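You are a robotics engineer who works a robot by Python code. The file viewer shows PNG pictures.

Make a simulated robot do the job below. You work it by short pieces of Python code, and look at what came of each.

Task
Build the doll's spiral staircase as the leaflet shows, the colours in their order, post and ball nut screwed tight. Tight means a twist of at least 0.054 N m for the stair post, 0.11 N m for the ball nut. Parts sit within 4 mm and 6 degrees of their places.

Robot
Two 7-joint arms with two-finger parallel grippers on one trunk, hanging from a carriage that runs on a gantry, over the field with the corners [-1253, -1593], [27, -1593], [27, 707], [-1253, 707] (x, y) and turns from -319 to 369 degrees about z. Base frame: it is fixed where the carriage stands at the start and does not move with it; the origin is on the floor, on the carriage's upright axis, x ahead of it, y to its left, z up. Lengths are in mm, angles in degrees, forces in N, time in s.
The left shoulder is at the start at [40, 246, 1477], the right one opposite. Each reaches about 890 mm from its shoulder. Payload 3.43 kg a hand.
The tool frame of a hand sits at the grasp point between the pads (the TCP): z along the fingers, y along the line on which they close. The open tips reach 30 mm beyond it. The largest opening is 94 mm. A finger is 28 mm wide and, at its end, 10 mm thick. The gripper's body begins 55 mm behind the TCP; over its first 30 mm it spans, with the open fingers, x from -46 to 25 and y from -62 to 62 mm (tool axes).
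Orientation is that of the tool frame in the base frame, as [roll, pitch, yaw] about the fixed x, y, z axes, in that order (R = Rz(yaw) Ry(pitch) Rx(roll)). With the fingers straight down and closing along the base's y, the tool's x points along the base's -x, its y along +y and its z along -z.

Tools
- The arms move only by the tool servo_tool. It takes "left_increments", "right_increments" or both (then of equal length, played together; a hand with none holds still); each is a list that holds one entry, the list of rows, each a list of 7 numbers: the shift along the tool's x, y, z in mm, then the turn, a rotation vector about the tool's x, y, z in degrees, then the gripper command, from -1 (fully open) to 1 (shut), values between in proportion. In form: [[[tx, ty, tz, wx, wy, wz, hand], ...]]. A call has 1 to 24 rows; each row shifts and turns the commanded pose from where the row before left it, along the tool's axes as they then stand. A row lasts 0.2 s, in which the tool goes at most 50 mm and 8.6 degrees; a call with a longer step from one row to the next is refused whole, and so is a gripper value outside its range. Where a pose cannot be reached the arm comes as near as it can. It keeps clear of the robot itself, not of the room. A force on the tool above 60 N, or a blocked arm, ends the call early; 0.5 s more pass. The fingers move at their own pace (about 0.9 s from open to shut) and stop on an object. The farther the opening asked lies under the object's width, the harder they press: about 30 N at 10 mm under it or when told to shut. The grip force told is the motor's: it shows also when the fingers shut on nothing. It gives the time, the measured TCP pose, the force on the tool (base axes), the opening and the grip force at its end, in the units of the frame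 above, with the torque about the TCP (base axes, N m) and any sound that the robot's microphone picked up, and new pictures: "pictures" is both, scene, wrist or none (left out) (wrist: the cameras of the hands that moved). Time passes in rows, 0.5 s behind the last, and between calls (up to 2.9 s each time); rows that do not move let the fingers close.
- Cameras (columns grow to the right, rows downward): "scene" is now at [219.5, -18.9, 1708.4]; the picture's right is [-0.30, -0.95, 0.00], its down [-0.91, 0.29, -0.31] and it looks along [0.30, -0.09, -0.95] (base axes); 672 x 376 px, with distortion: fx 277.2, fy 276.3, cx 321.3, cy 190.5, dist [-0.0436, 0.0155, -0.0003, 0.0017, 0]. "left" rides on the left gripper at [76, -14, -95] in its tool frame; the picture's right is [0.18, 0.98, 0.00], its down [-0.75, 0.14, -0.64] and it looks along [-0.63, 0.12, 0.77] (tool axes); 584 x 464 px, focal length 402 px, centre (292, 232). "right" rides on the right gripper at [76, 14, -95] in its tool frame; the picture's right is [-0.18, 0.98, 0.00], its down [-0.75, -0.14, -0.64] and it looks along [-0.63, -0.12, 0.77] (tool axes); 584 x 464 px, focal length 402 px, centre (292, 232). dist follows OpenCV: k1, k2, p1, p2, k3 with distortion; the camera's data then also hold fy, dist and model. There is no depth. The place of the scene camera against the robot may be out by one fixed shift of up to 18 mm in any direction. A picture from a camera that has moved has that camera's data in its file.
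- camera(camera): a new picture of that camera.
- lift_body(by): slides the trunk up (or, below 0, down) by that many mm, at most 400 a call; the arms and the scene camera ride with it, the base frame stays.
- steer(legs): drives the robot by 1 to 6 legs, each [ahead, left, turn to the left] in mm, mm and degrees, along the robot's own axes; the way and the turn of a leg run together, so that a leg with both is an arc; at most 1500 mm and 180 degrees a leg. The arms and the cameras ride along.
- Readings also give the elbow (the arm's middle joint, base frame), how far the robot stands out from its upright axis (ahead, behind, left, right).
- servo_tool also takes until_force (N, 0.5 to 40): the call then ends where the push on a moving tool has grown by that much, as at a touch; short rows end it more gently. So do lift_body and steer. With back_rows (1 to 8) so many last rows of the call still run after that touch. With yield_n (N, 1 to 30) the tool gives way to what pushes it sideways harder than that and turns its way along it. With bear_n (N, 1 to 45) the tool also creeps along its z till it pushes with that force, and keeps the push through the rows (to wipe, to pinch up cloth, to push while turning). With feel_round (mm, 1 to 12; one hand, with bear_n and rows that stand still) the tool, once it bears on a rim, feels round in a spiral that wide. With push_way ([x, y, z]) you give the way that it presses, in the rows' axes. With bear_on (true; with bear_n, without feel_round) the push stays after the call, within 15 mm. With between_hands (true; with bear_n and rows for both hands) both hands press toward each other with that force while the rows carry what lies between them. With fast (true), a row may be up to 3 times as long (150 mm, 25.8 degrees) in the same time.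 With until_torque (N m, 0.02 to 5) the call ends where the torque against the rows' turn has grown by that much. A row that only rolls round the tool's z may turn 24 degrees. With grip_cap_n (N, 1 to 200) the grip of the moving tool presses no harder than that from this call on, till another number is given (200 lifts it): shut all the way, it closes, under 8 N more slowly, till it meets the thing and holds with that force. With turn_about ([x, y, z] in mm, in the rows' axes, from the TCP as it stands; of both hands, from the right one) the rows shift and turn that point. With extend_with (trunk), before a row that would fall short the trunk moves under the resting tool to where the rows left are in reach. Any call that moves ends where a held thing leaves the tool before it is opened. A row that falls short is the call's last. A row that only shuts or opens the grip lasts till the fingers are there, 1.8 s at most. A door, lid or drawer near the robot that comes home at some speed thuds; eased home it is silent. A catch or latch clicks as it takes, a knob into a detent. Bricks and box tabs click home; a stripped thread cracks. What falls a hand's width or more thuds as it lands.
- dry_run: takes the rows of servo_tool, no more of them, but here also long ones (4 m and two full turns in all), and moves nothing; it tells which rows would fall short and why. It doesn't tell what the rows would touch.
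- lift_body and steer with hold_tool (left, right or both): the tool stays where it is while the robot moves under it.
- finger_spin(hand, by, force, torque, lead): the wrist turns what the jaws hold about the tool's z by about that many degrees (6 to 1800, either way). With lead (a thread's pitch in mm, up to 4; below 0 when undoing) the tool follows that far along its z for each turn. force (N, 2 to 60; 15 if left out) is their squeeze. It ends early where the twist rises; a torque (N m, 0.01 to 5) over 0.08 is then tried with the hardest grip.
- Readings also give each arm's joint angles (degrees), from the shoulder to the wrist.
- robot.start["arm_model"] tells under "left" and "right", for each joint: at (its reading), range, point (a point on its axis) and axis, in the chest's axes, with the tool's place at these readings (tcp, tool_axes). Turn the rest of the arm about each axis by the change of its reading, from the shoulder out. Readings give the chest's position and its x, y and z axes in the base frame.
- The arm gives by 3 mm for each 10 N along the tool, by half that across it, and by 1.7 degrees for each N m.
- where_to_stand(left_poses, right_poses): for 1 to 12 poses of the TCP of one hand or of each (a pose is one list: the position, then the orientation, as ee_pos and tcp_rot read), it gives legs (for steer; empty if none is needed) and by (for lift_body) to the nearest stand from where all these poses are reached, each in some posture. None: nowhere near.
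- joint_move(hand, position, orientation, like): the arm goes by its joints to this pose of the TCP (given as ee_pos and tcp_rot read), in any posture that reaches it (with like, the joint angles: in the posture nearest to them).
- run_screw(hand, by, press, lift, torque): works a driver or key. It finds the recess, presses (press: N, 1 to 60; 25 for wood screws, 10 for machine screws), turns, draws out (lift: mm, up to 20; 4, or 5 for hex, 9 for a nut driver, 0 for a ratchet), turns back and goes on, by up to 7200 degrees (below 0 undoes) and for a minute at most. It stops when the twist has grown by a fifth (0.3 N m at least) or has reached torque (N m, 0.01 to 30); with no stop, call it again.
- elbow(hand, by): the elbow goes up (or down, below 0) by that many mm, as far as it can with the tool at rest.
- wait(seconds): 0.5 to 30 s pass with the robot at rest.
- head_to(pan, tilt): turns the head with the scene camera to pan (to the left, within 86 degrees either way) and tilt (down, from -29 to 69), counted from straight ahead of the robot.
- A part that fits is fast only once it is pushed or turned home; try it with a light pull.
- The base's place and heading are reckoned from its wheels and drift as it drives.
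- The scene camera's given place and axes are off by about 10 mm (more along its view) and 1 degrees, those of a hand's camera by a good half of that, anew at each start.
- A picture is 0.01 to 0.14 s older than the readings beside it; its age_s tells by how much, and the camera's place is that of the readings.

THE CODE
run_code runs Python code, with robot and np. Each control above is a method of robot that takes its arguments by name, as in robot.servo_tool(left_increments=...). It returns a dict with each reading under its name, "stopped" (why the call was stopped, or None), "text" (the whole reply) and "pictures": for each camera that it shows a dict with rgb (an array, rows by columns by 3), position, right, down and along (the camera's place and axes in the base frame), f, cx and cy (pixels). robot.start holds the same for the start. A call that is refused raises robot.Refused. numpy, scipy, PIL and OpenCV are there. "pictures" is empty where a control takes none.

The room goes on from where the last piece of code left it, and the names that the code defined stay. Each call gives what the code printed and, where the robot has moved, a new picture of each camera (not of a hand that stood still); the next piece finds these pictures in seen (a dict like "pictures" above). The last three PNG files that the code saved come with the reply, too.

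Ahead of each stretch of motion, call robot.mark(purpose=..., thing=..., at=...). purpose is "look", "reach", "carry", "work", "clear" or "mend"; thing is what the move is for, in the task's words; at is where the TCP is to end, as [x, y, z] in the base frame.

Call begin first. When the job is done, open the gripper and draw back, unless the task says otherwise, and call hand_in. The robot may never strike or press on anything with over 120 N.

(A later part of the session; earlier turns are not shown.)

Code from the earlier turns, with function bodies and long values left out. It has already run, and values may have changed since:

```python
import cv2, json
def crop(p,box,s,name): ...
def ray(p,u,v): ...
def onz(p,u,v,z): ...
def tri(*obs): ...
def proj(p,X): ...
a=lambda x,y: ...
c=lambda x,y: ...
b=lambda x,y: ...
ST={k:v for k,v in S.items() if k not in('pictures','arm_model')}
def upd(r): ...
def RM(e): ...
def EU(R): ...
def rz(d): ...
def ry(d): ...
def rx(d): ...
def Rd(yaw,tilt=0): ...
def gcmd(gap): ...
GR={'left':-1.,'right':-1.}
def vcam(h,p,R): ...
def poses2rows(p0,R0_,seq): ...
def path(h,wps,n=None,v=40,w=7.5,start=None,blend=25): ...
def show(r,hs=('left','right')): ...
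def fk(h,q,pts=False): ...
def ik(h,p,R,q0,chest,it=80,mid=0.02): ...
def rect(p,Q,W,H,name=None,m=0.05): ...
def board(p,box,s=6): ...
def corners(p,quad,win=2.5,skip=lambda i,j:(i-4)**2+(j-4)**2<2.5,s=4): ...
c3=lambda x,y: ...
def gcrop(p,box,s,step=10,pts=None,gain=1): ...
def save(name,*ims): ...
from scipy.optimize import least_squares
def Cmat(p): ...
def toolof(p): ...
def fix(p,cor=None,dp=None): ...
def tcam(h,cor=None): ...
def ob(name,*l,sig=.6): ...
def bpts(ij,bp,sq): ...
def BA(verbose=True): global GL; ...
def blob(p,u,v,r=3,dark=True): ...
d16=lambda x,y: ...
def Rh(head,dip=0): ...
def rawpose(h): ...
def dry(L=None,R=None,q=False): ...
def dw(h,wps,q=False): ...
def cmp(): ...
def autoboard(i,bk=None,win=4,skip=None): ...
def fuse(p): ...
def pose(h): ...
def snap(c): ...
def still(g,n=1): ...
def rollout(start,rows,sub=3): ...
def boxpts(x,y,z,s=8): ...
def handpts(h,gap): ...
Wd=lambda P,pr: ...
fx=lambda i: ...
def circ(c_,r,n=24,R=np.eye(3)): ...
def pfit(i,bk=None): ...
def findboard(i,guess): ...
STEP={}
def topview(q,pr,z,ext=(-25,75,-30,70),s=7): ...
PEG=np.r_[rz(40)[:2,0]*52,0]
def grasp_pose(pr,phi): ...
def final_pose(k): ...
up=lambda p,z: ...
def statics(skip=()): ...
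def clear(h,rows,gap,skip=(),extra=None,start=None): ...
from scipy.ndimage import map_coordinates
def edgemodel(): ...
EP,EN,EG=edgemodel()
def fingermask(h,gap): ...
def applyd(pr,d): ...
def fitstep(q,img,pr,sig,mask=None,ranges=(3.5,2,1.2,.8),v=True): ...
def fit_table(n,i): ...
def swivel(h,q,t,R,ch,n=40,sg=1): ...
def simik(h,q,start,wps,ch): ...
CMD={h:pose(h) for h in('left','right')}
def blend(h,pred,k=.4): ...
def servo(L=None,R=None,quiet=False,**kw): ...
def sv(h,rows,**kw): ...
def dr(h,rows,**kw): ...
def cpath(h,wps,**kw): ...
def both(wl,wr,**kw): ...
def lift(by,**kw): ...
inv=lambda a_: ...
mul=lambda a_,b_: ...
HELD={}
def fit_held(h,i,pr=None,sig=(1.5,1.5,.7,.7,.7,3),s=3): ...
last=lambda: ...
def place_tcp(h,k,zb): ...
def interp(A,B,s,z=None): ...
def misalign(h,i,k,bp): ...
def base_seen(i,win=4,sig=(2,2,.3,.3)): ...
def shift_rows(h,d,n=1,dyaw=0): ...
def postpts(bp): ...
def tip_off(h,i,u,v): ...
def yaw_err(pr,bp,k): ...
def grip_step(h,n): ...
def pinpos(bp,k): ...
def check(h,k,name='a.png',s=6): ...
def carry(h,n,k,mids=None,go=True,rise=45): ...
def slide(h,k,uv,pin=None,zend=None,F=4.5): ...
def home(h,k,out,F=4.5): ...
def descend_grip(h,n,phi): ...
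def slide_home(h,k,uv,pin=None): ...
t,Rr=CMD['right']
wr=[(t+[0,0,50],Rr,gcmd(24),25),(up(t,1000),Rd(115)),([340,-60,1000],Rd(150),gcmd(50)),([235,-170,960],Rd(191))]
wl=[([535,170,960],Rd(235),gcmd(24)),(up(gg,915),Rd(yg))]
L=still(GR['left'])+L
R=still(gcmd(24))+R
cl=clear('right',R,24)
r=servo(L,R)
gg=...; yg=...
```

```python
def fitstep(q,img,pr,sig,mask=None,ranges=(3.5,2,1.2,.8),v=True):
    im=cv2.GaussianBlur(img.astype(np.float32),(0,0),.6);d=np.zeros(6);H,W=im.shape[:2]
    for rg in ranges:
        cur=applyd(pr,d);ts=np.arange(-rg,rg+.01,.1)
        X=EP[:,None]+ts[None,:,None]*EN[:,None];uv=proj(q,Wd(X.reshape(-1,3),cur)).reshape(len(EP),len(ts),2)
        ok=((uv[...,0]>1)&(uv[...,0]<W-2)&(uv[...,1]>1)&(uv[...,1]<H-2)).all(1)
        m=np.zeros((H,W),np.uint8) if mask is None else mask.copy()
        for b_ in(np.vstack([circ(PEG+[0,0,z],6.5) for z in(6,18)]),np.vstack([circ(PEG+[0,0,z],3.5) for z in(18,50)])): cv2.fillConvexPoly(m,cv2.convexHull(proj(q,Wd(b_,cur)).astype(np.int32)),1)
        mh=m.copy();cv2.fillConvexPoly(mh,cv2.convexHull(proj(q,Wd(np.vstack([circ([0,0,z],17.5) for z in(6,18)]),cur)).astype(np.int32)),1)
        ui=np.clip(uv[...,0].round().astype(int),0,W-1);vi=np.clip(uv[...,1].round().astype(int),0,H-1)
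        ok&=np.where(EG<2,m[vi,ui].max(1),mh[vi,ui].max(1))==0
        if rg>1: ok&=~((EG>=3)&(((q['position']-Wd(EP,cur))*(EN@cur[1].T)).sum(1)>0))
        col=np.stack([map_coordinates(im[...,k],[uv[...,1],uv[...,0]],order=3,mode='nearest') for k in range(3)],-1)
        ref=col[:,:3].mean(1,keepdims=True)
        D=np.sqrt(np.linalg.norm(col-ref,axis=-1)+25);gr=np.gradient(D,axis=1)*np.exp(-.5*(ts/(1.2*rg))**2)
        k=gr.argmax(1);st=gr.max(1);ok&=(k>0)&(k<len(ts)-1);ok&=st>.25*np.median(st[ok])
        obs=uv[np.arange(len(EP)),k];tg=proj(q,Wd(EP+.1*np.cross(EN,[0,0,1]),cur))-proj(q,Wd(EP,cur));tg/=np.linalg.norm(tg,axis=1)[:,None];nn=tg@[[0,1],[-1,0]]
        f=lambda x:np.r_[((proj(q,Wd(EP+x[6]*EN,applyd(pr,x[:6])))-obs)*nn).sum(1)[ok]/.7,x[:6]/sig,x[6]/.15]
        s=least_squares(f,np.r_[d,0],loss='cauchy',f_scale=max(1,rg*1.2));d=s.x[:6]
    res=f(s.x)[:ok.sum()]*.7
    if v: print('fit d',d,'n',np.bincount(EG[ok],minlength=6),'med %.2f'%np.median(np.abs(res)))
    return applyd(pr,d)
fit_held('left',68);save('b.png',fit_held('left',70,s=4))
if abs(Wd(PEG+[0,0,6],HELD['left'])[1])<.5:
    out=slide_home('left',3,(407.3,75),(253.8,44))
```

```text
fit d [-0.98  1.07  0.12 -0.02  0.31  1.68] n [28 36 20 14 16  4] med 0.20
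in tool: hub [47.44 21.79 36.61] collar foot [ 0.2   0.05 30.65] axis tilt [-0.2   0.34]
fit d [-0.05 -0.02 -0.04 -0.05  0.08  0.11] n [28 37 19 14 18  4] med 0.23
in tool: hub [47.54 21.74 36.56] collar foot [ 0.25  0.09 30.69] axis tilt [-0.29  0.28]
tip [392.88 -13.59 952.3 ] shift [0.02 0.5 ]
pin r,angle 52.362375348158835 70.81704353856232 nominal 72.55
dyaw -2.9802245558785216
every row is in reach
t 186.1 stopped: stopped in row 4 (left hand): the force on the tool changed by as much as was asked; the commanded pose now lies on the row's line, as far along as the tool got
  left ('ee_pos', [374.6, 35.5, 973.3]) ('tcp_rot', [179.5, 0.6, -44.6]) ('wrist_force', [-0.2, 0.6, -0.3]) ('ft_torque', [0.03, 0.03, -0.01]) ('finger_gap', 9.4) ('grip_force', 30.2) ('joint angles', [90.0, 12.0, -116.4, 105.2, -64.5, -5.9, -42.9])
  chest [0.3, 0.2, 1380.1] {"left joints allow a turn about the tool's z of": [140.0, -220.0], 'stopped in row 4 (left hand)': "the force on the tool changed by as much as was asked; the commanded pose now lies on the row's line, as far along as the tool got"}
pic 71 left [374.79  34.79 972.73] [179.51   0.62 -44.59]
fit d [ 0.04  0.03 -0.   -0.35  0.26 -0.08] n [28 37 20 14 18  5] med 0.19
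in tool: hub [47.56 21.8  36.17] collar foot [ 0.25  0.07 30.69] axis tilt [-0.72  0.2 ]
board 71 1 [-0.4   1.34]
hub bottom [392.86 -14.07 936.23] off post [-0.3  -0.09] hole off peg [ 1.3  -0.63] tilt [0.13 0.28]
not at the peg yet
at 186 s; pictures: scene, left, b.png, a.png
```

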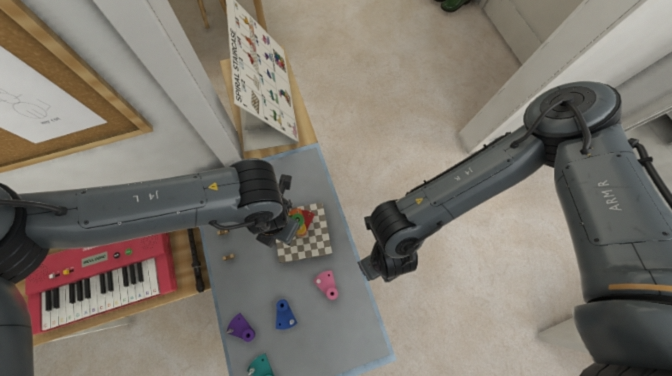

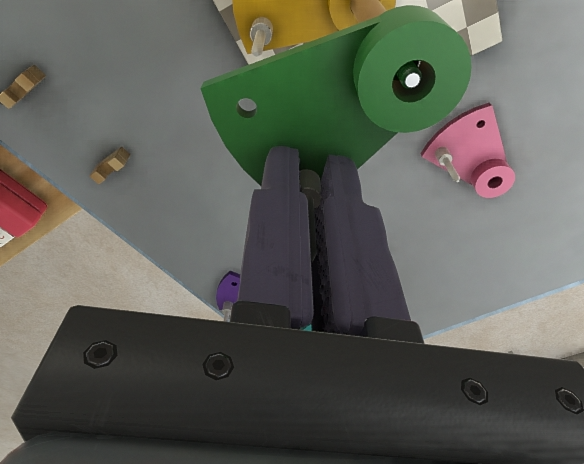

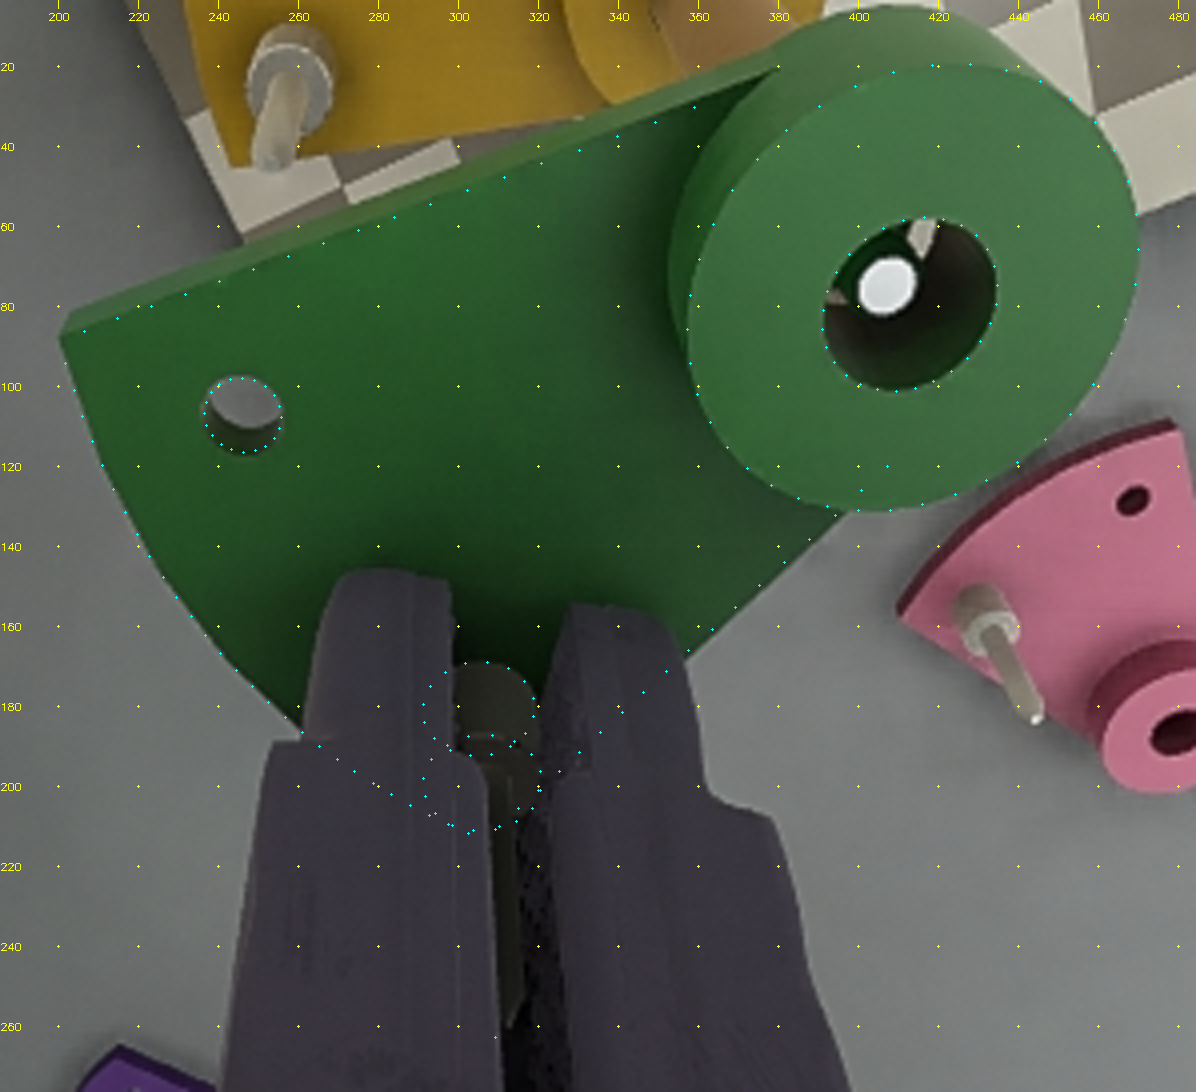

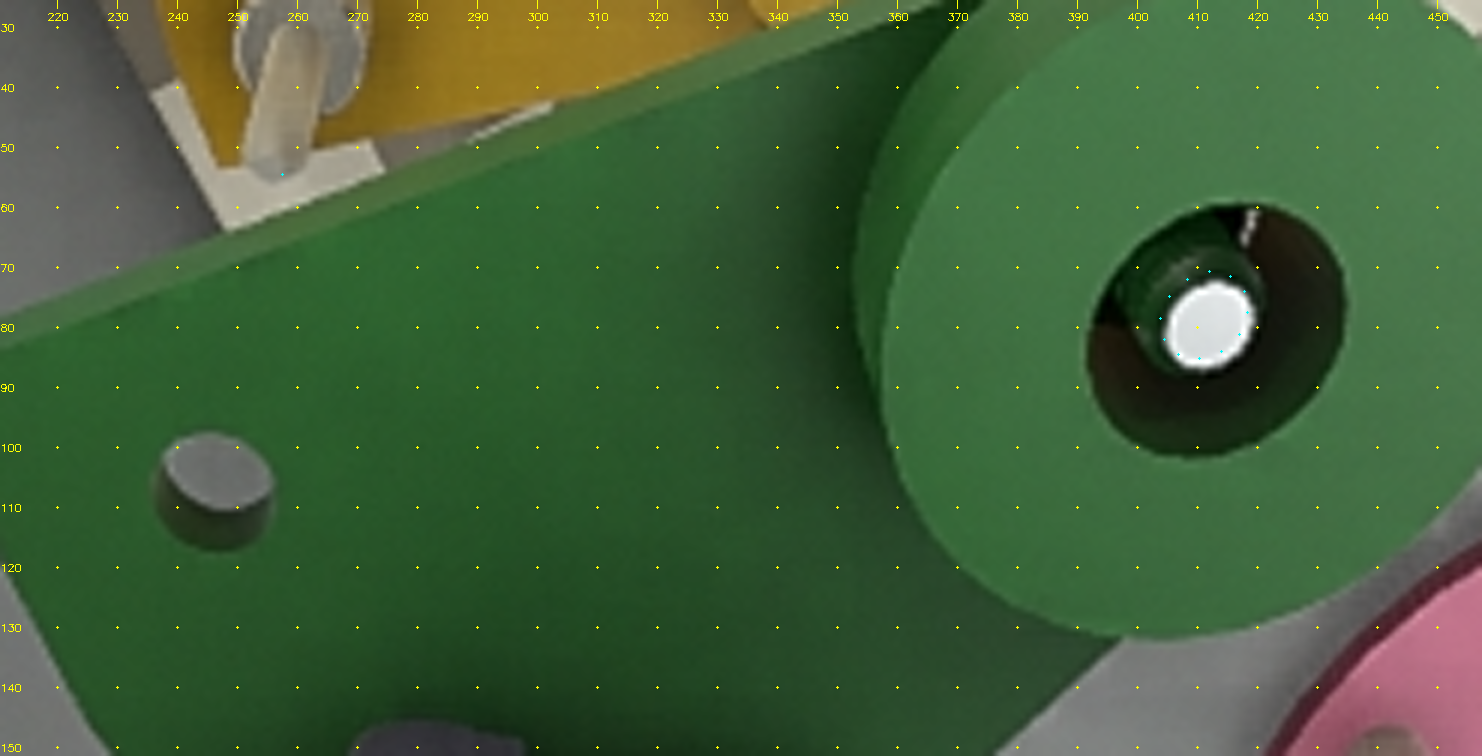

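```python
out=slide_home('left',3,(412,79.6),(256.5,53.5))
```

```text
tip [392.62 -13.99 952.3 ] shift [-0.28  0.  ]
pin r,angle 52.50799053537795 71.35039746932513 nominal 72.55
dyaw 0.6590788642241989
every row is in reach
t 189.2 stopped: None
  left ('ee_pos', [373.5, 34.0, 920.6]) ('tcp_rot', [179.7, 0.2, -44.0]) ('wrist_force', [-0.1, 1.6, 0.1]) ('ft_torque', [0.05, -0.03, 0.02]) ('finger_gap', 9.4) ('grip_force', 29.6) ('joint angles', [84.4, 10.3, -119.7, 99.6, -60.5, -10.1, -45.9])
  chest [0.4, 0.3, 1380.1] {"left joints allow a turn about the tool's z of": [140.0, -230.0]}
pic 72 left [374.29  34.01 920.79] [179.82   0.23 -43.99]
fit d [ 0.02 -0.08  0.21  0.04  0.32  0.16] n [20 32 20 14 18  5] med 0.30
in tool: hub [47.7  21.67 35.77] collar foot [ 0.33  0.05 30.48] axis tilt [-0.82 -0.11]
board 72 2 [-0.34 -1.3 ]
base d [ 0.79 -0.07 -0.01 -0.04] rms 0.06
hub bottom [393.37 -14.69 884.9 ] off post [-0.31 -0.63] hole off peg [ 0.61 -0.93] tilt [-0.21  0.61]
d [0.22 0.44] dyaw 0.4032694789021889
t 192.1 stopped: stopped in row 11 (left hand): the force on the tool changed by as much as was asked; the commanded pose now lies on the row's line, as far along as the tool got
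  left ('ee_pos', [373.2, 34.5, 886.1]) ('tcp_rot', [179.8, 0.3, -43.5]) ('wrist_force', [0.4, 0.1, 0.9]) ('ft_torque', [-0.02, -0.01, -0.02]) ('finger_gap', 9.4) ('grip_force', 30.1) ('joint angles', [80.6, 9.1, -121.6, 95.1, -57.8, -11.7, -48.4])
  chest [0.4, 0.1, 1380.1] {"left joints allow a turn about the tool's z of": [140.0, -230.0], 'stopped in row 11 (left hand)': "the force on the tool changed by as much as was asked; the commanded pose now lies on the row's line, as far along as the tool got"}
pic 73 left [373.42  34.13 886.47] [179.82   0.29 -43.52]
fit d [-0.11  0.28 -0.35  0.02 -0.26  0.11] n [20 33 17 14 16  5] med 0.22
in tool: hub [47.52 21.75 36.31] collar foot [ 0.11  0.24 30.84] axis tilt [-0.68  0.11]
board 73 4 [0.   0.05]
base d [ 0.03 -0.03  0.04 -0.05] rms 0.06
hub bottom [392.69 -14.32 849.99] off post [-0.24 -0.31] hole off peg [ 0.17 -0.44] tilt [-0.24  0.32]
height left -0.3120092832056116
at 192 s; pictures: scene, left, a.png
```

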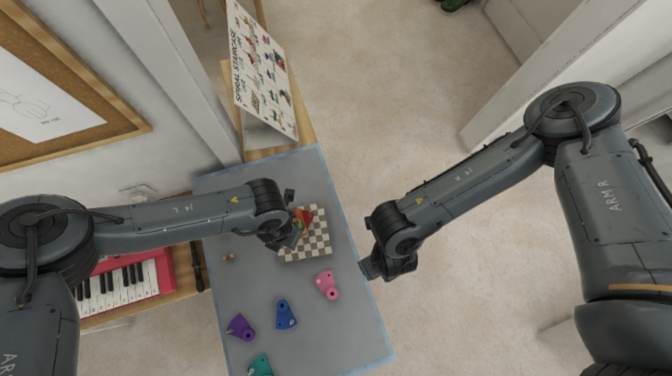

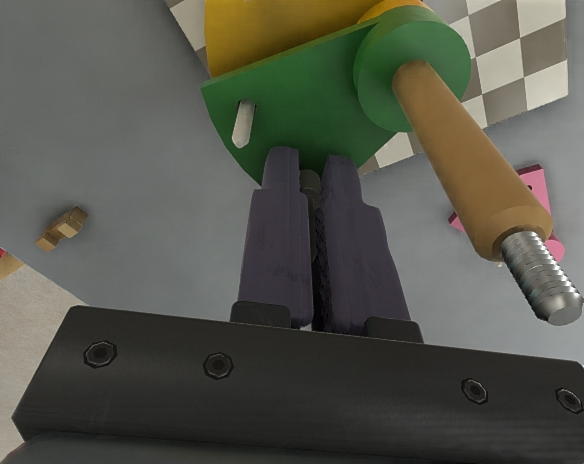

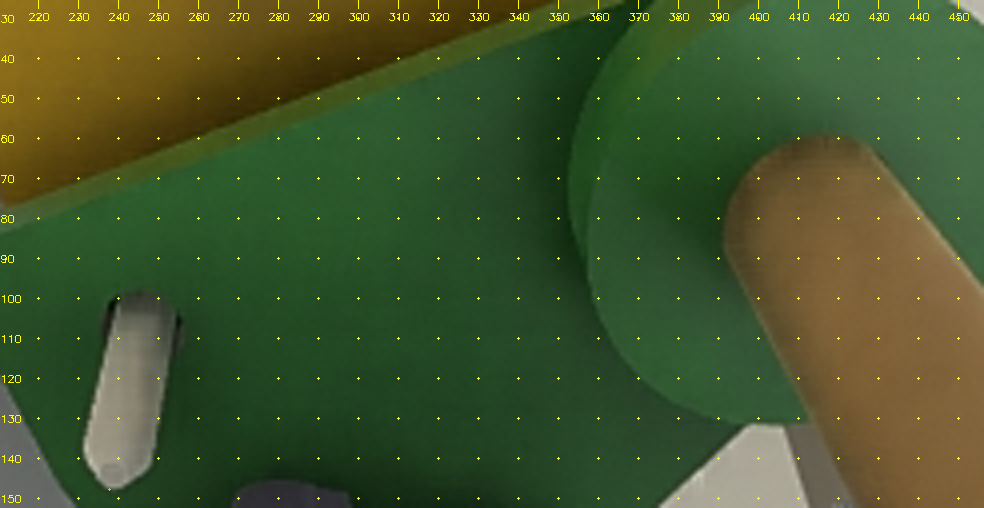

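```python
STEP['green']=final_pose(3);HELD.pop('left')
save('a.png',fit_table('teal',44));print(STEP['teal'][0])
t,Rl=CMD['left'];ch=np.array(ST['chest position'])
for dz in(0,60,110):
    W=[(t+[0,0,55],Rl)]
    for n,k,phi in(('teal',4,25),('blue',5,25),('purple',6,25)):
        g_,y_=grasp_pose(STEP[n],phi);f_,yf_=grasp_pose(final_pose(k),phi);y_%=360;yf_%=360
        if dz==0: print(n,g_,y_,f_,yf_)
        W+=[(up(g_,860),Rd(y_)),(g_,Rd(y_)),(up(g_,850),Rd(y_)),(up(.4*g_+.6*f_,1003),Rd(.4*y_+.6*yf_)),(up(f_,1000),Rd(yf_)),(f_,Rd(yf_)),(f_+[0,0,55],Rd(yf_))]
    W=[(np.array(w[0])-[0,0,dz],w[1]) for w in W]
    print(dz,end=' ');dw('left',W)
    for i,x in enumerate(simik('left',ST['left_joint angles'],CMD['left'],W,ch)):
        if i%7 in(1,2,4,6): print('   ',i+1,x)
```

```text
fit d [-2.34  0.71  0.   -0.    0.   -1.26] n [ 0 12 20 22 18  0] med 0.10
[ 37.53 183.99 768.3 ]
teal [ 74.95 220.1  805.5 ] 68.9862744302115 [346.75   9.99 905.5 ] 177.55
blue [158.69  84.94 805.5 ] 220.36465969672514 [342.13 -25.28 923.5 ] 217.55
purple [187.81 252.55 805.5 ] 84.43542542519876 [361.27 -55.27 941.5 ] 257.54999999999995
0 every row is in reach
    2 (array([  65.,   37., -147.,  133.,  -30.,  -60., -130.]), 27.3)
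    3 (array([  57.,   38., -147.,  123.,  -19.,  -57., -143.]), 0.4)
    5 (array([  78.,   23., -105.,  135.,  -84.,  -22.,  -23.]), 0.8)
    7 (array([  70.,   11., -105.,   97.,  -73.,  -22.,   -7.]), 0.0)
    9 (array([  54.,   20., -114.,  120.,  -75.,  -47.,   51.]), 0.0)
    10 (array([  50.,   21., -118.,  110.,  -61.,  -49.,   36.]), 0.0)
    12 (array([  78.,   11., -102.,  122.,  -84.,  -17.,   59.]), 0.8)
    14 (array([  73.,    5., -106.,   95.,  -74.,  -18.,   38.]), 0.0)
    16 (array([  77.,   47., -144.,  128.,  -36.,  -41., -122.]), 0.0)
    17 (array([  70.,   43., -144.,  118.,  -28.,  -40., -127.]), 0.0)
    19 (array([  85.,   20., -108.,  125.,  -76.,  -15.,   23.]), 0.0)
    21 (array([  75.,    0., -105.,   90.,  -75.,  -15.,   77.]), 0.0)
60 every row is in reach
    2 (array([  58.,   36., -147.,  122.,  -18.,  -57., -141.]), 25.0)
    3 (array([  51.,   34., -147.,  111.,  -13.,  -52., -146.]), 0.0)
    5 (array([  65.,   25., -103.,  126.,  -84.,  -32.,  -34.]), 1.9)
    7 (array([  59.,   11., -101.,   87.,  -71.,  -29.,  -19.]), 0.0)
    9 (array([  41.,   26., -107.,  109.,  -64.,  -54.,   28.]), 0.0)
    10 (array([  39.,   24., -112.,   99.,  -49.,  -51.,   15.]), 0.0)
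    12 (array([  67.,   13., -101.,  114.,  -84.,  -27.,   51.]), 1.8)
    14 (array([  63.,    5., -104.,   86.,  -71.,  -26.,   28.]), 0.0)
    16 (array([  71.,   40., -147.,  117.,  -26.,  -39., -126.]), 3.7)
    17 (array([  64.,   36., -147.,  106.,  -20.,  -36., -129.]), 0.0)
    19 (array([  73.,   21., -107.,  117.,  -76.,  -24.,   14.]), 0.0)
    21 (array([  64.,    0., -101.,   80.,  -74.,  -24.,   67.]), 0.0)
110 every row is in reach
    2 (array([  53.,   33., -147.,  112.,  -13.,  -52., -145.]), 19.9)
    3 (array([  46.,   30., -147.,  100.,   -9.,  -47., -147.]), 0.0)
    5 (array([  55.,   27., -100.,  118.,  -82.,  -40.,  -45.]), 0.0)
    7 (array([ 50.,  11., -96.,  78., -66., -35., -31.]), 0.0)
    9 (array([  31.,   28., -100.,  100.,  -51.,  -56.,    7.]), 0.0)
    10 (array([  31.,   24., -106.,   89.,  -38.,  -51.,   -2.]), 0.0)
    12 (array([ 55.,  14., -97., 106., -84., -37.,  40.]), 4.7)
    14 (array([ 54.,   5., -99.,  77., -68., -32.,  16.]), 0.0)
    16 (array([  65.,   36., -147.,  107.,  -20.,  -36., -128.]), 2.9)
    17 (array([  57.,   31., -146.,   95.,  -16.,  -32., -130.]), 0.0)
    19 (array([  63.,   22., -103.,  110.,  -76.,  -32.,    5.]), 0.0)
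    21 (array([ 55.,   0., -96.,  71., -72., -31.,  55.]), 0.0)
at 192 s; pictures: scene, a.png
```

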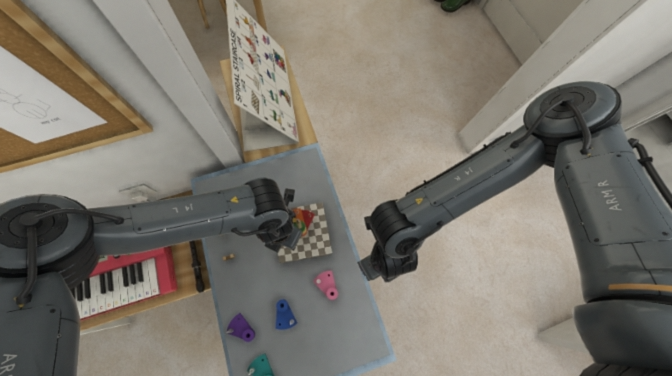

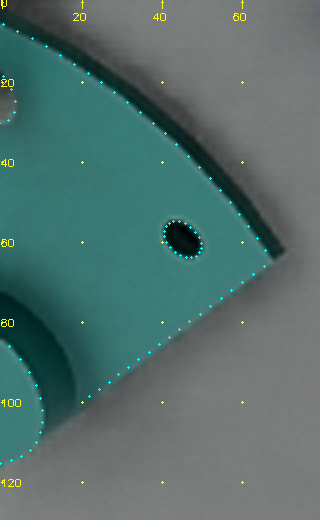

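```python
robot.mark(purpose='clear',thing='green step',at=(t+[0,0,60]).tolist())
servo(still(gcmd(24)),quiet=True);lift(60)
def go_hover(h,n,phi,first=None,pre=[]):
    g_,y_=grasp_pose(STEP[n],phi);c0=CMD[h];tp=(up(g_,858),Rd(y_))
    wps=(first or [])+[interp(c0,tp,.3,(first[-1][0][2] if first else c0[0][2])+2),interp(c0,tp,.88,866),tp]
    rows=pre+cpath(h,wps,w=8,v=38);cl=clear(h,rows,24);print(cl)
    if dr(h,rows) and min(cl[len(pre)+(3 if first else 0):])>=8:
        robot.mark(purpose='reach',thing=n+' step',at=g_.tolist())
        r=sv(h,rows);snap(h);p0=STEP[n][0];save('c.png',fit_table(n,last()))
        return not r['stopped'] and np.linalg.norm(STEP[n][0]-p0)<4 and np.linalg.norm(CMD[h][0]-tp[0])<4 and 'leant' not in r['text']
print(go_hover('left','teal',25))
```

```text
t 194.2 stopped: None
  left ('ee_pos', [374.4, 32.9, 945.3]) ('tcp_rot', [179.8, 0.4, -43.6]) ('wrist_force', [0.3, -0.1, 0.1]) ('ft_torque', [0.0, 0.0, -0.04]) ('finger_gap', 23.5) ('grip_force', 0.1) ('joint angles', [80.6, 9.0, -121.6, 95.0, -57.8, -11.6, -48.4])
  right ('ee_pos', [236.4, -168.9, 962.0]) ('tcp_rot', [-179.9, -0.1, 11.1]) ('wrist_force', [-0.2, 0.4, 0.3]) ('ft_torque', [-0.01, -0.04, -0.01]) ('finger_gap', 49.7) ('grip_force', 0.1) ('joint angles', [77.9, 34.0, -127.1, 127.5, -58.2, -33.7, -13.9])
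  chest [-0.3, -0.1, 1438.2] {}
[15, 19, 46, 78, 96, 76, 71, 68, 34, 13, 11]
every row is in reach
t 196.9 stopped: None
  left ('ee_pos', [73.8, 219.9, 861.0]) ('tcp_rot', [179.8, 0.1, -110.8]) ('wrist_force', [-0.6, 0.5, -0.6]) ('ft_torque', [-0.02, 0.03, -0.03]) ('finger_gap', 23.5) ('grip_force', 0.0) ('joint angles', [50.2, 45.6, -137.7, 122.4, -20.0, -57.9, -151.9])
  chest [-0.0, 1.1, 1439.0] {"left joints allow a turn about the tool's z of": [30.0, -360.0]}
pic 74 left [ 73.97 220.89 860.28] [ 179.83    0.06 -110.81]
fit d [-0.45  2.28 -0.    0.    0.    0.1 ] n [28 30 20 25 16 13] med 0.16
True
at 197 s; pictures: scene, right, left, c.png
```

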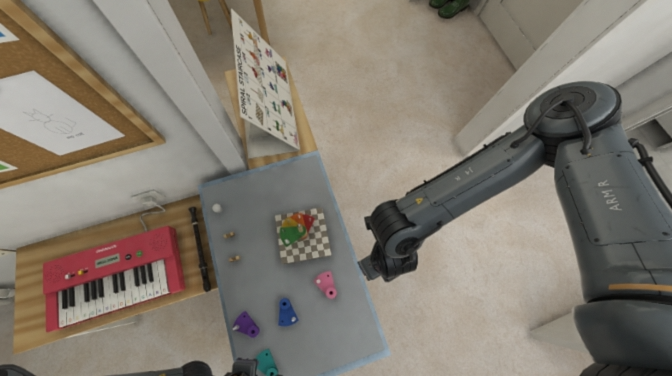

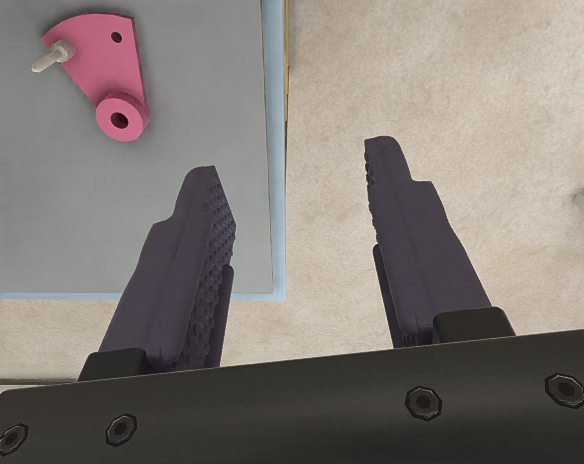

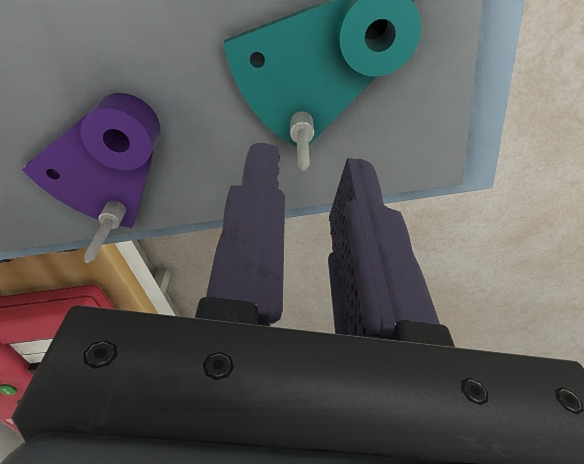

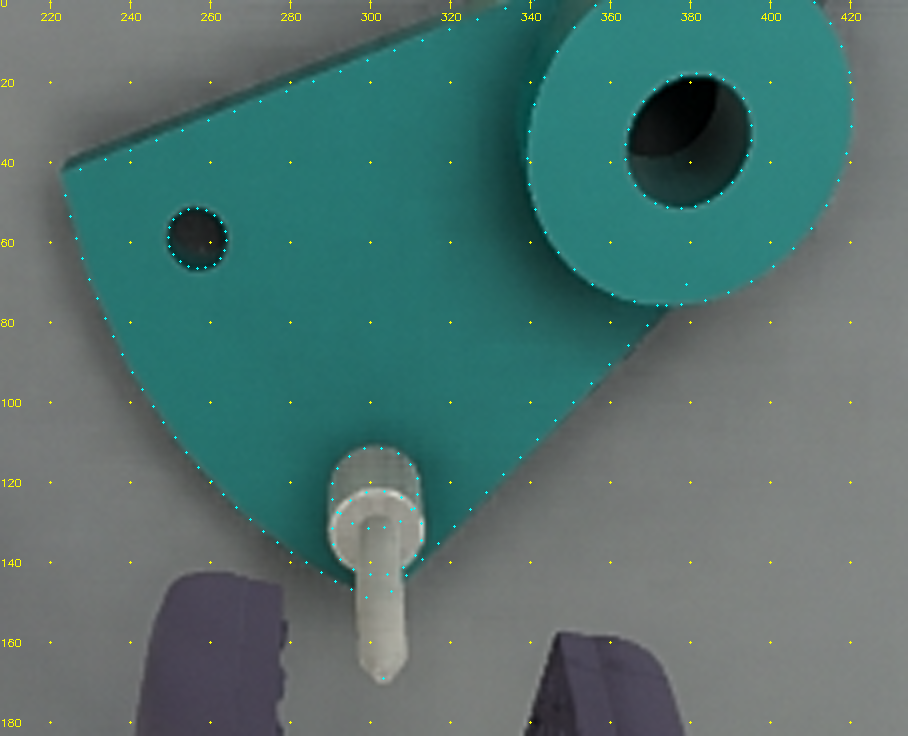

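```python
fit_table('purple',74)
if descend_grip('left','teal',25):
    tp=place_tcp('left',4,957)
    out=carry('left','teal',4,mids=[interp(CMD['left'],tp,.62,1003)],rise=55)
```

```text
fit d [ 0.59  2.63 -0.   -0.    0.    0.08] n [28 40 20 21 15 16] med 0.18
every row is in reach
t 198.0 stopped: None
  left ('ee_pos', [76.1, 221.3, 804.6]) ('tcp_rot', [179.8, 0.0, -110.7]) ('wrist_force', [0.4, 0.4, 0.1]) ('ft_torque', [-0.02, -0.01, 0.0]) ('finger_gap', 23.5) ('grip_force', 0.0) ('joint angles', [46.3, 40.3, -138.9, 111.3, -13.5, -52.5, -154.5])
  chest [-0.0, 1.0, 1439.0] {"left joints allow a turn about the tool's z of": [20.0, -360.0]}
pic 75 left [ 75.14 221.58 804.45] [ 179.79   -0.02 -110.74]
fit d [-0.06 -0.89 -0.    0.   -0.   -0.1 ] n [28 40 20 12 17  3] med 0.41
collar foot in tool [ 0.38  0.58 30.16] hub [47.4  22.77 36.26]
t 199.1 stopped: None
  left ('ee_pos', [75.3, 222.7, 806.1]) ('tcp_rot', [-179.9, 0.0, -110.7]) ('wrist_force', [-0.1, -0.3, 2.0]) ('ft_torque', [0.0, -0.05, 0.01]) ('finger_gap', 9.4) ('grip_force', 29.5) ('joint angles', [46.5, 40.4, -139.3, 111.5, -12.6, -52.8, -155.0])
  chest [-0.0, 1.1, 1438.9] {'left_mean force': [-0.25, 0.32, 1.17], 'right_mean force': [0.16, -0.04, 0.11], "left joints allow a turn about the tool's z of": [20.0, -360.0]}
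pic 76 left [ 75.68 222.41 805.61] [-179.87   -0.01 -110.7 ]
fit d [ 0.2  -0.75 -0.87 -0.05  0.18 -1.01] n [28 40 20 14 18  5] med 0.22
in tool: hub [47.63 23.12 37.82] collar foot [ 0.99  0.1  31.87] axis tilt [-0.1   0.07]
18 [45, 45, 50, 57, 64, 68, 68, 77, 93, 112, 121, 105, 87, 61, 36, 16, 9, 10] [50, 53, 60, 67, 72, 85, 98, 99, 107, 122, 140, 135, 118, 102, 86, 62, 43, 33]
every row is in reach
t 203.2 stopped: None
  left ('ee_pos', [343.9, 9.2, 995.1]) ('tcp_rot', [179.8, 0.0, -1.3]) ('wrist_force', [0.1, 0.0, -0.4]) ('ft_torque', [-0.02, -0.01, 0.0]) ('finger_gap', 9.4) ('grip_force', 30.6) ('joint angles', [79.1, 9.6, -111.3, 102.4, -69.3, -15.4, 0.7])
  chest [0.3, 0.3, 1439.0] {"left joints allow a turn about the tool's z of": [190.0, -170.0]}
pic 77 left [344.3    8.75 994.6 ] [179.77  -0.01  -1.27]
fit d [-0.07 -0.18  0.04 -0.    0.12  0.09] n [28 37 18 14 18  5] med 0.21
in tool: hub [47.87 23.06 37.69] collar foot [ 1.19  0.1  31.82] axis tilt [-0.15 -0.04]
board 77 1 [-0.85 -0.64]
hub bottom [391.65 -15.52 957.02] off post [-1.25 -1.53] hole off peg [-1.23 -1.53] tilt [-0.16  0.27]
t 204.3 stopped: None
  left ('ee_pos', [345.1, 9.4, 979.7]) ('tcp_rot', [179.8, 0.0, -1.4]) ('wrist_force', [-0.4, 0.0, 0.2]) ('ft_torque', [0.01, 0.05, 0.02]) ('finger_gap', 9.4) ('grip_force', 29.9) ('joint angles', [77.5, 9.3, -112.4, 100.2, -67.7, -16.3, -1.4])
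  chest [0.3, 0.2, 1439.0] {"left joints allow a turn about the tool's z of": [190.0, -180.0]}
pic 78 left [345.64   9.36 978.27] [179.75   0.01  -1.44]
fit d [-0.01  0.01 -0.01 -0.03  0.    0.02] n [27 38 19 14 18  5] med 0.22
in tool: hub [47.88 23.05 37.68] collar foot [ 1.19  0.11 31.83] axis tilt [-0.18 -0.03]
board 78 0 None
hub bottom [392.91 -15.05 940.68] off post [ 0.02 -1.07] hole off peg [ 0.16 -1.01] tilt [-0.16  0.28]
at 204 s; pictures: scene, left, b.png, a.png
```

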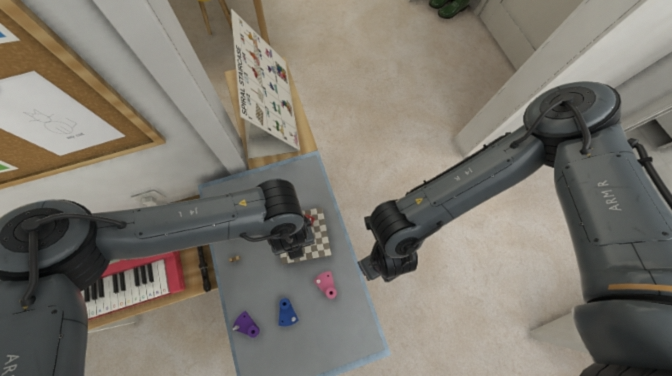

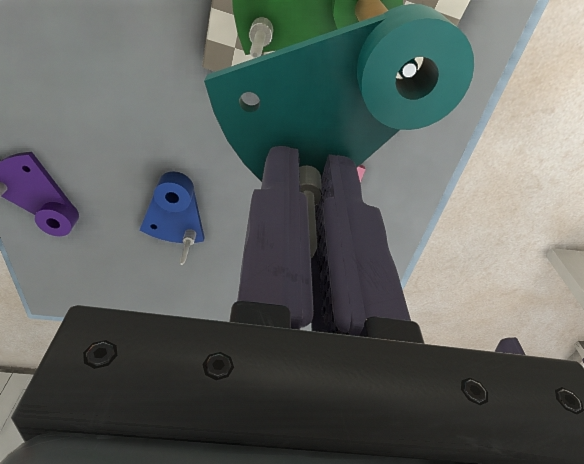

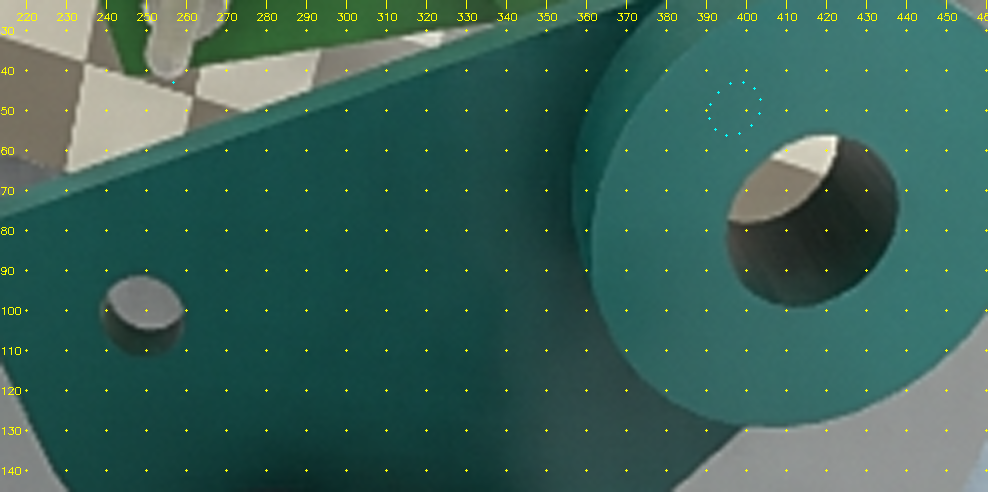

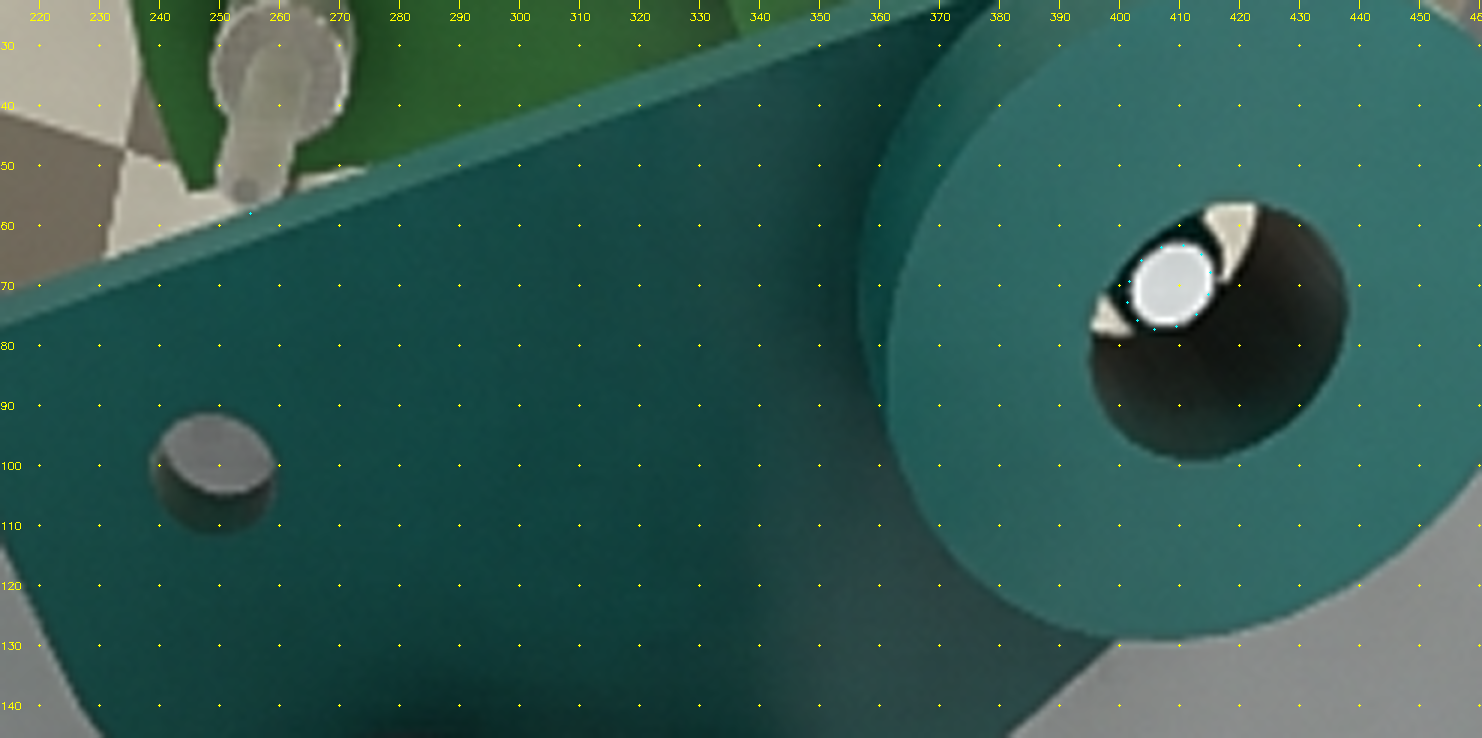

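```python
out=slide_home('left',4,(408.8,69.7),(254.5,54.2))
```

```text
tip [393.13 -14.05 952.3 ] shift [0.25 0.95]
pin r,angle 52.04272099067015 111.06095569231769 nominal 112.55
dyaw -1.3293715997079971
every row is in reach
t 206.8 stopped: None
  left ('ee_pos', [345.8, 12.7, 941.1]) ('tcp_rot', [179.8, -0.1, -2.9]) ('wrist_force', [0.3, -1.4, -0.5]) ('ft_torque', [-0.02, 0.01, -0.1]) ('finger_gap', 9.4) ('grip_force', 30.4) ('joint angles', [74.0, 8.8, -115.1, 95.5, -63.5, -18.3, -7.1])
  chest [0.3, -0.0, 1439.0] {"left joints allow a turn about the tool's z of": [180.0, -190.0]}
pic 79 left [346.37  12.4  940.4 ] [179.69  -0.07  -2.92]
fit d [-0.04  0.01  0.05 -0.44  0.2  -0.69] n [23 37 19 14 18  5] med 0.19
in tool: hub [47.71 23.65 37.23] collar foot [ 1.25  0.15 31.78] axis tilt [-0.66 -0.04]
board 79 0 None
hub bottom [392.84 -13.85 903.36] off post [-0.17  0.17] hole off peg [1.8  0.93] tilt [-0.71  0.39]
d [ 0.12 -0.12] dyaw 1.3413013422476752
t 210.0 stopped: stopped in row 11 (left hand): the force on the tool changed by as much as was asked; the commanded pose now lies on the row's line, as far along as the tool got
  left ('ee_pos', [346.2, 11.1, 905.4]) ('tcp_rot', [179.5, 0.0, -1.2]) ('wrist_force', [0.1, -0.5, 0.3]) ('ft_torque', [-0.03, -0.02, 0.0]) ('finger_gap', 9.4) ('grip_force', 30.2) ('joint angles', [70.1, 7.5, -116.9, 89.8, -59.9, -19.7, -9.4])
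  chest [0.3, 0.2, 1439.0] {"left joints allow a turn about the tool's z of": [180.0, -200.0], 'stopped in row 11 (left hand)': "the force on the tool changed by as much as was asked; the commanded pose now lies on the row's line, as far along as the tool got"}
pic 80 left [346.42  11.07 904.31] [179.57  -0.11  -1.15]
fit d [ 0.04  0.02  0.22 -0.69  0.53 -0.85] n [20 33 19 15 10  5] med 0.24
in tool: hub [47.48 24.35 36.24] collar foot [ 1.3   0.14 31.56] axis tilt [-1.5  -0.26]
board 80 1 [-0.25 -0.81]
hub bottom [393.46 -14.49 868.34] off post [ 0.45 -0.48] hole off peg [ 1.65 -0.01] tilt [-1.59  0.72]
height left 0.040790708964550504
at 210 s; pictures: scene, left, a.png
```

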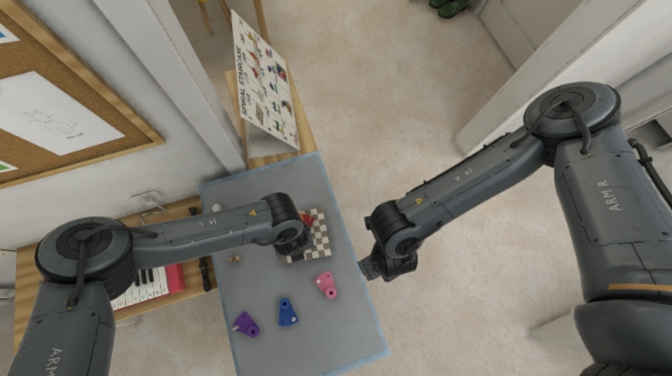

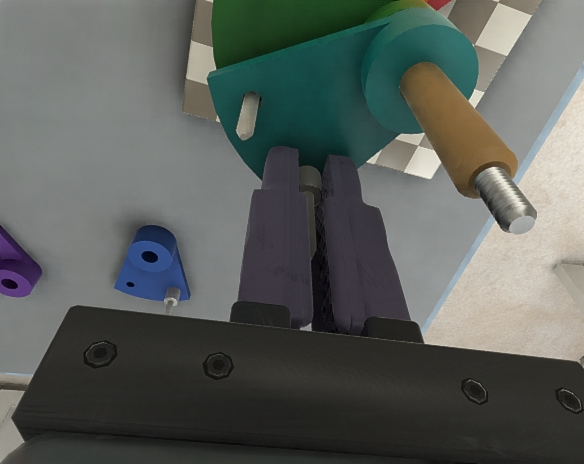

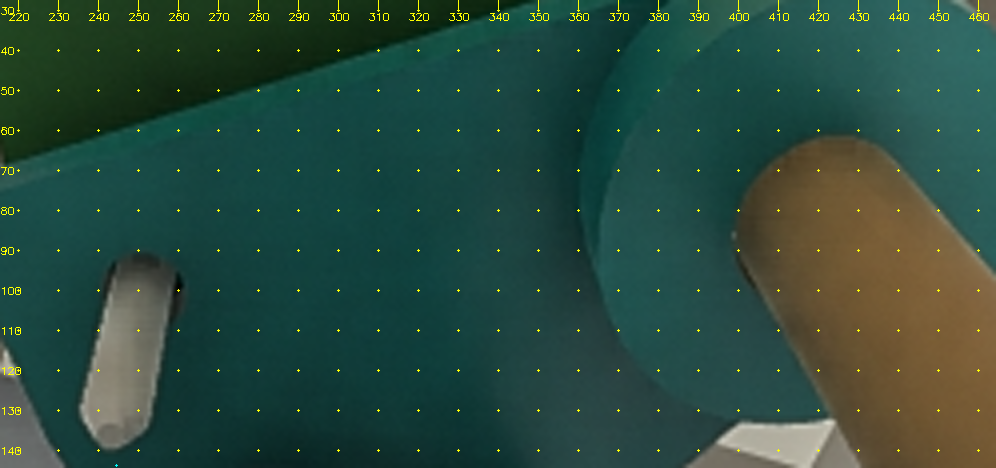

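```python
def next_step(h,prev,kp,n,phi,rise=55,mid=.62):
    STEP[prev]=final_pose(kp);HELD.pop(h,None);t,R_=CMD[h]
    robot.mark(purpose='clear',thing=prev+' step',at=(t+[0,0,58]).tolist())
    if not go_hover(h,n,phi,first=[(t+[0,0,58],R_,gcmd(24),25)],pre=still(gcmd(24))): print('hover: look first');return
    if not descend_grip(h,n,phi): print('grip: look first');return
    tp=place_tcp(h,kp+1,957)
    return carry(h,n,kp+1,mids=[interp(CMD[h],tp,mid,1003)],rise=rise)
out=next_step('left','teal',4,'blue',25,mid=.5)
```

```text
[0, 3, 8, 8, 14, 29, 55, 73, 40, 15, 12]
every row is in reach
t 213.1 stopped: None
  left ('ee_pos', [159.2, 88.6, 860.5]) ('tcp_rot', [-179.9, -0.1, 40.5]) ('wrist_force', [0.4, 0.3, 0.8]) ('ft_torque', [0.01, -0.02, -0.01]) ('finger_gap', 23.5) ('grip_force', 0.0) ('joint angles', [53.2, 19.4, -122.0, 109.9, -57.7, -47.0, 37.3])
  chest [0.4, 0.2, 1439.0] {"left joints allow a turn about the tool's z of": [220.0, -350.0]}
pic 81 left [159.58  87.81 859.58] [-179.86   -0.     40.52]
fit d [-0.48 -0.39 -0.    0.    0.   -0.02] n [28 32 20 26 17 12] med 0.20
every row is in reach
t 214.3 stopped: None
  left ('ee_pos', [159.6, 83.4, 806.9]) ('tcp_rot', [-179.8, 0.0, 40.4]) ('wrist_force', [-0.3, 0.1, -0.3]) ('ft_torque', [0.0, -0.02, 0.02]) ('finger_gap', 23.5) ('grip_force', 0.1) ('joint angles', [49.8, 16.9, -125.6, 99.5, -46.8, -44.8, 27.7])
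  chest [0.3, 0.2, 1438.7] {"left joints allow a turn about the tool's z of": [220.0, -330.0]}
pic 82 left [159.66  83.39 805.68] [-179.71    0.05   40.37]
fit d [ 1.56  0.06 -0.    0.    0.   -0.03] n [28 39 20 13 18  5] med 0.44
collar foot in tool [ 0.13 -2.77 31.4 ] hub [47.24 19.29 37.25]
t 215.4 stopped: None
  left ('ee_pos', [156.8, 85.6, 806.4]) ('tcp_rot', [-179.8, 0.0, 40.4]) ('wrist_force', [-0.7, 0.5, -0.3]) ('ft_torque', [0.02, -0.01, 0.02]) ('finger_gap', 9.6) ('grip_force', 29.7) ('joint angles', [49.8, 17.2, -125.8, 99.8, -46.4, -45.0, 27.5])
  chest [0.3, 0.2, 1438.7] {'left_mean force': [0.02, -0.31, -0.18], 'right_mean force': [-0.02, -0.25, -0.18], "left joints allow a turn about the tool's z of": [210.0, -330.0]}
pic 83 left [157.73  85.42 805.37] [-179.78    0.06   40.39]
fit d [-0.04  0.27 -0.67 -0.24 -0.09 -0.03] n [28 37 20 14 18  4] med 0.20
in tool: hub [47.04 22.19 37.84] collar foot [-0.08  0.13 32.07] axis tilt [-0.22 -0.11]
12 [60, 60, 66, 83, 89, 77, 61, 56, 46, 20, 9, 10] [82, 88, 94, 100, 99, 104, 97, 90, 68, 58, 39, 33]
every row is in reach
t 218.2 stopped: None
  left ('ee_pos', [341.9, -26.0, 996.8]) ('tcp_rot', [179.8, 0.5, 37.5]) ('wrist_force', [0.1, 0.0, -0.1]) ('ft_torque', [-0.03, 0.05, -0.02]) ('finger_gap', 9.6) ('grip_force', 29.8) ('joint angles', [82.3, 2.4, -114.9, 98.8, -65.8, -11.1, 43.1])
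  chest [0.3, 0.2, 1438.8] {"left joints allow a turn about the tool's z of": [230.0, -130.0]}
pic 84 left [341.46 -26.12 995.56] [179.9    0.45  37.5 ]
fit d [ 0.01  0.03 -0.15 -0.12  0.06  0.07] n [28 37 20 14 18  4] med 0.20
in tool: hub [47.06 22.14 37.89] collar foot [-0.1   0.14 32.22] axis tilt [-0.35 -0.11]
board 84 0 None
hub bottom [392.08 -15.26 957.34] off post [-0.93 -1.25] hole off peg [-0.9  -1.19] tilt [-0.05  0.22]
t 219.4 stopped: None
  left ('ee_pos', [342.7, -25.6, 976.5]) ('tcp_rot', [179.8, 0.5, 37.5]) ('wrist_force', [0.7, -0.3, -0.1]) ('ft_torque', [0.01, 0.03, 0.01]) ('finger_gap', 9.6) ('grip_force', 29.9) ('joint angles', [80.4, 1.9, -116.3, 96.3, -64.2, -12.1, 41.3])
  chest [0.3, 0.2, 1438.8] {"left joints allow a turn about the tool's z of": [230.0, -140.0]}
pic 85 left [342.58 -25.67 976.08] [179.92   0.43  37.53]
fit d [ 0.01 -0.01  0.   -0.01 -0.08 -0.05] n [28 38 20 14 18  4] med 0.20
in tool: hub [47.04 22.16 37.94] collar foot [-0.09  0.12 32.22] axis tilt [-0.32 -0.04]
board 85 1 [-0.29 -1.12]
hub bottom [393.18 -14.81 937.82] off post [ 0.17 -0.79] hole off peg [ 0.21 -0.72] tilt [0.02 0.16]
at 219 s; pictures: scene, left, c.png, b.png, a.png
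```

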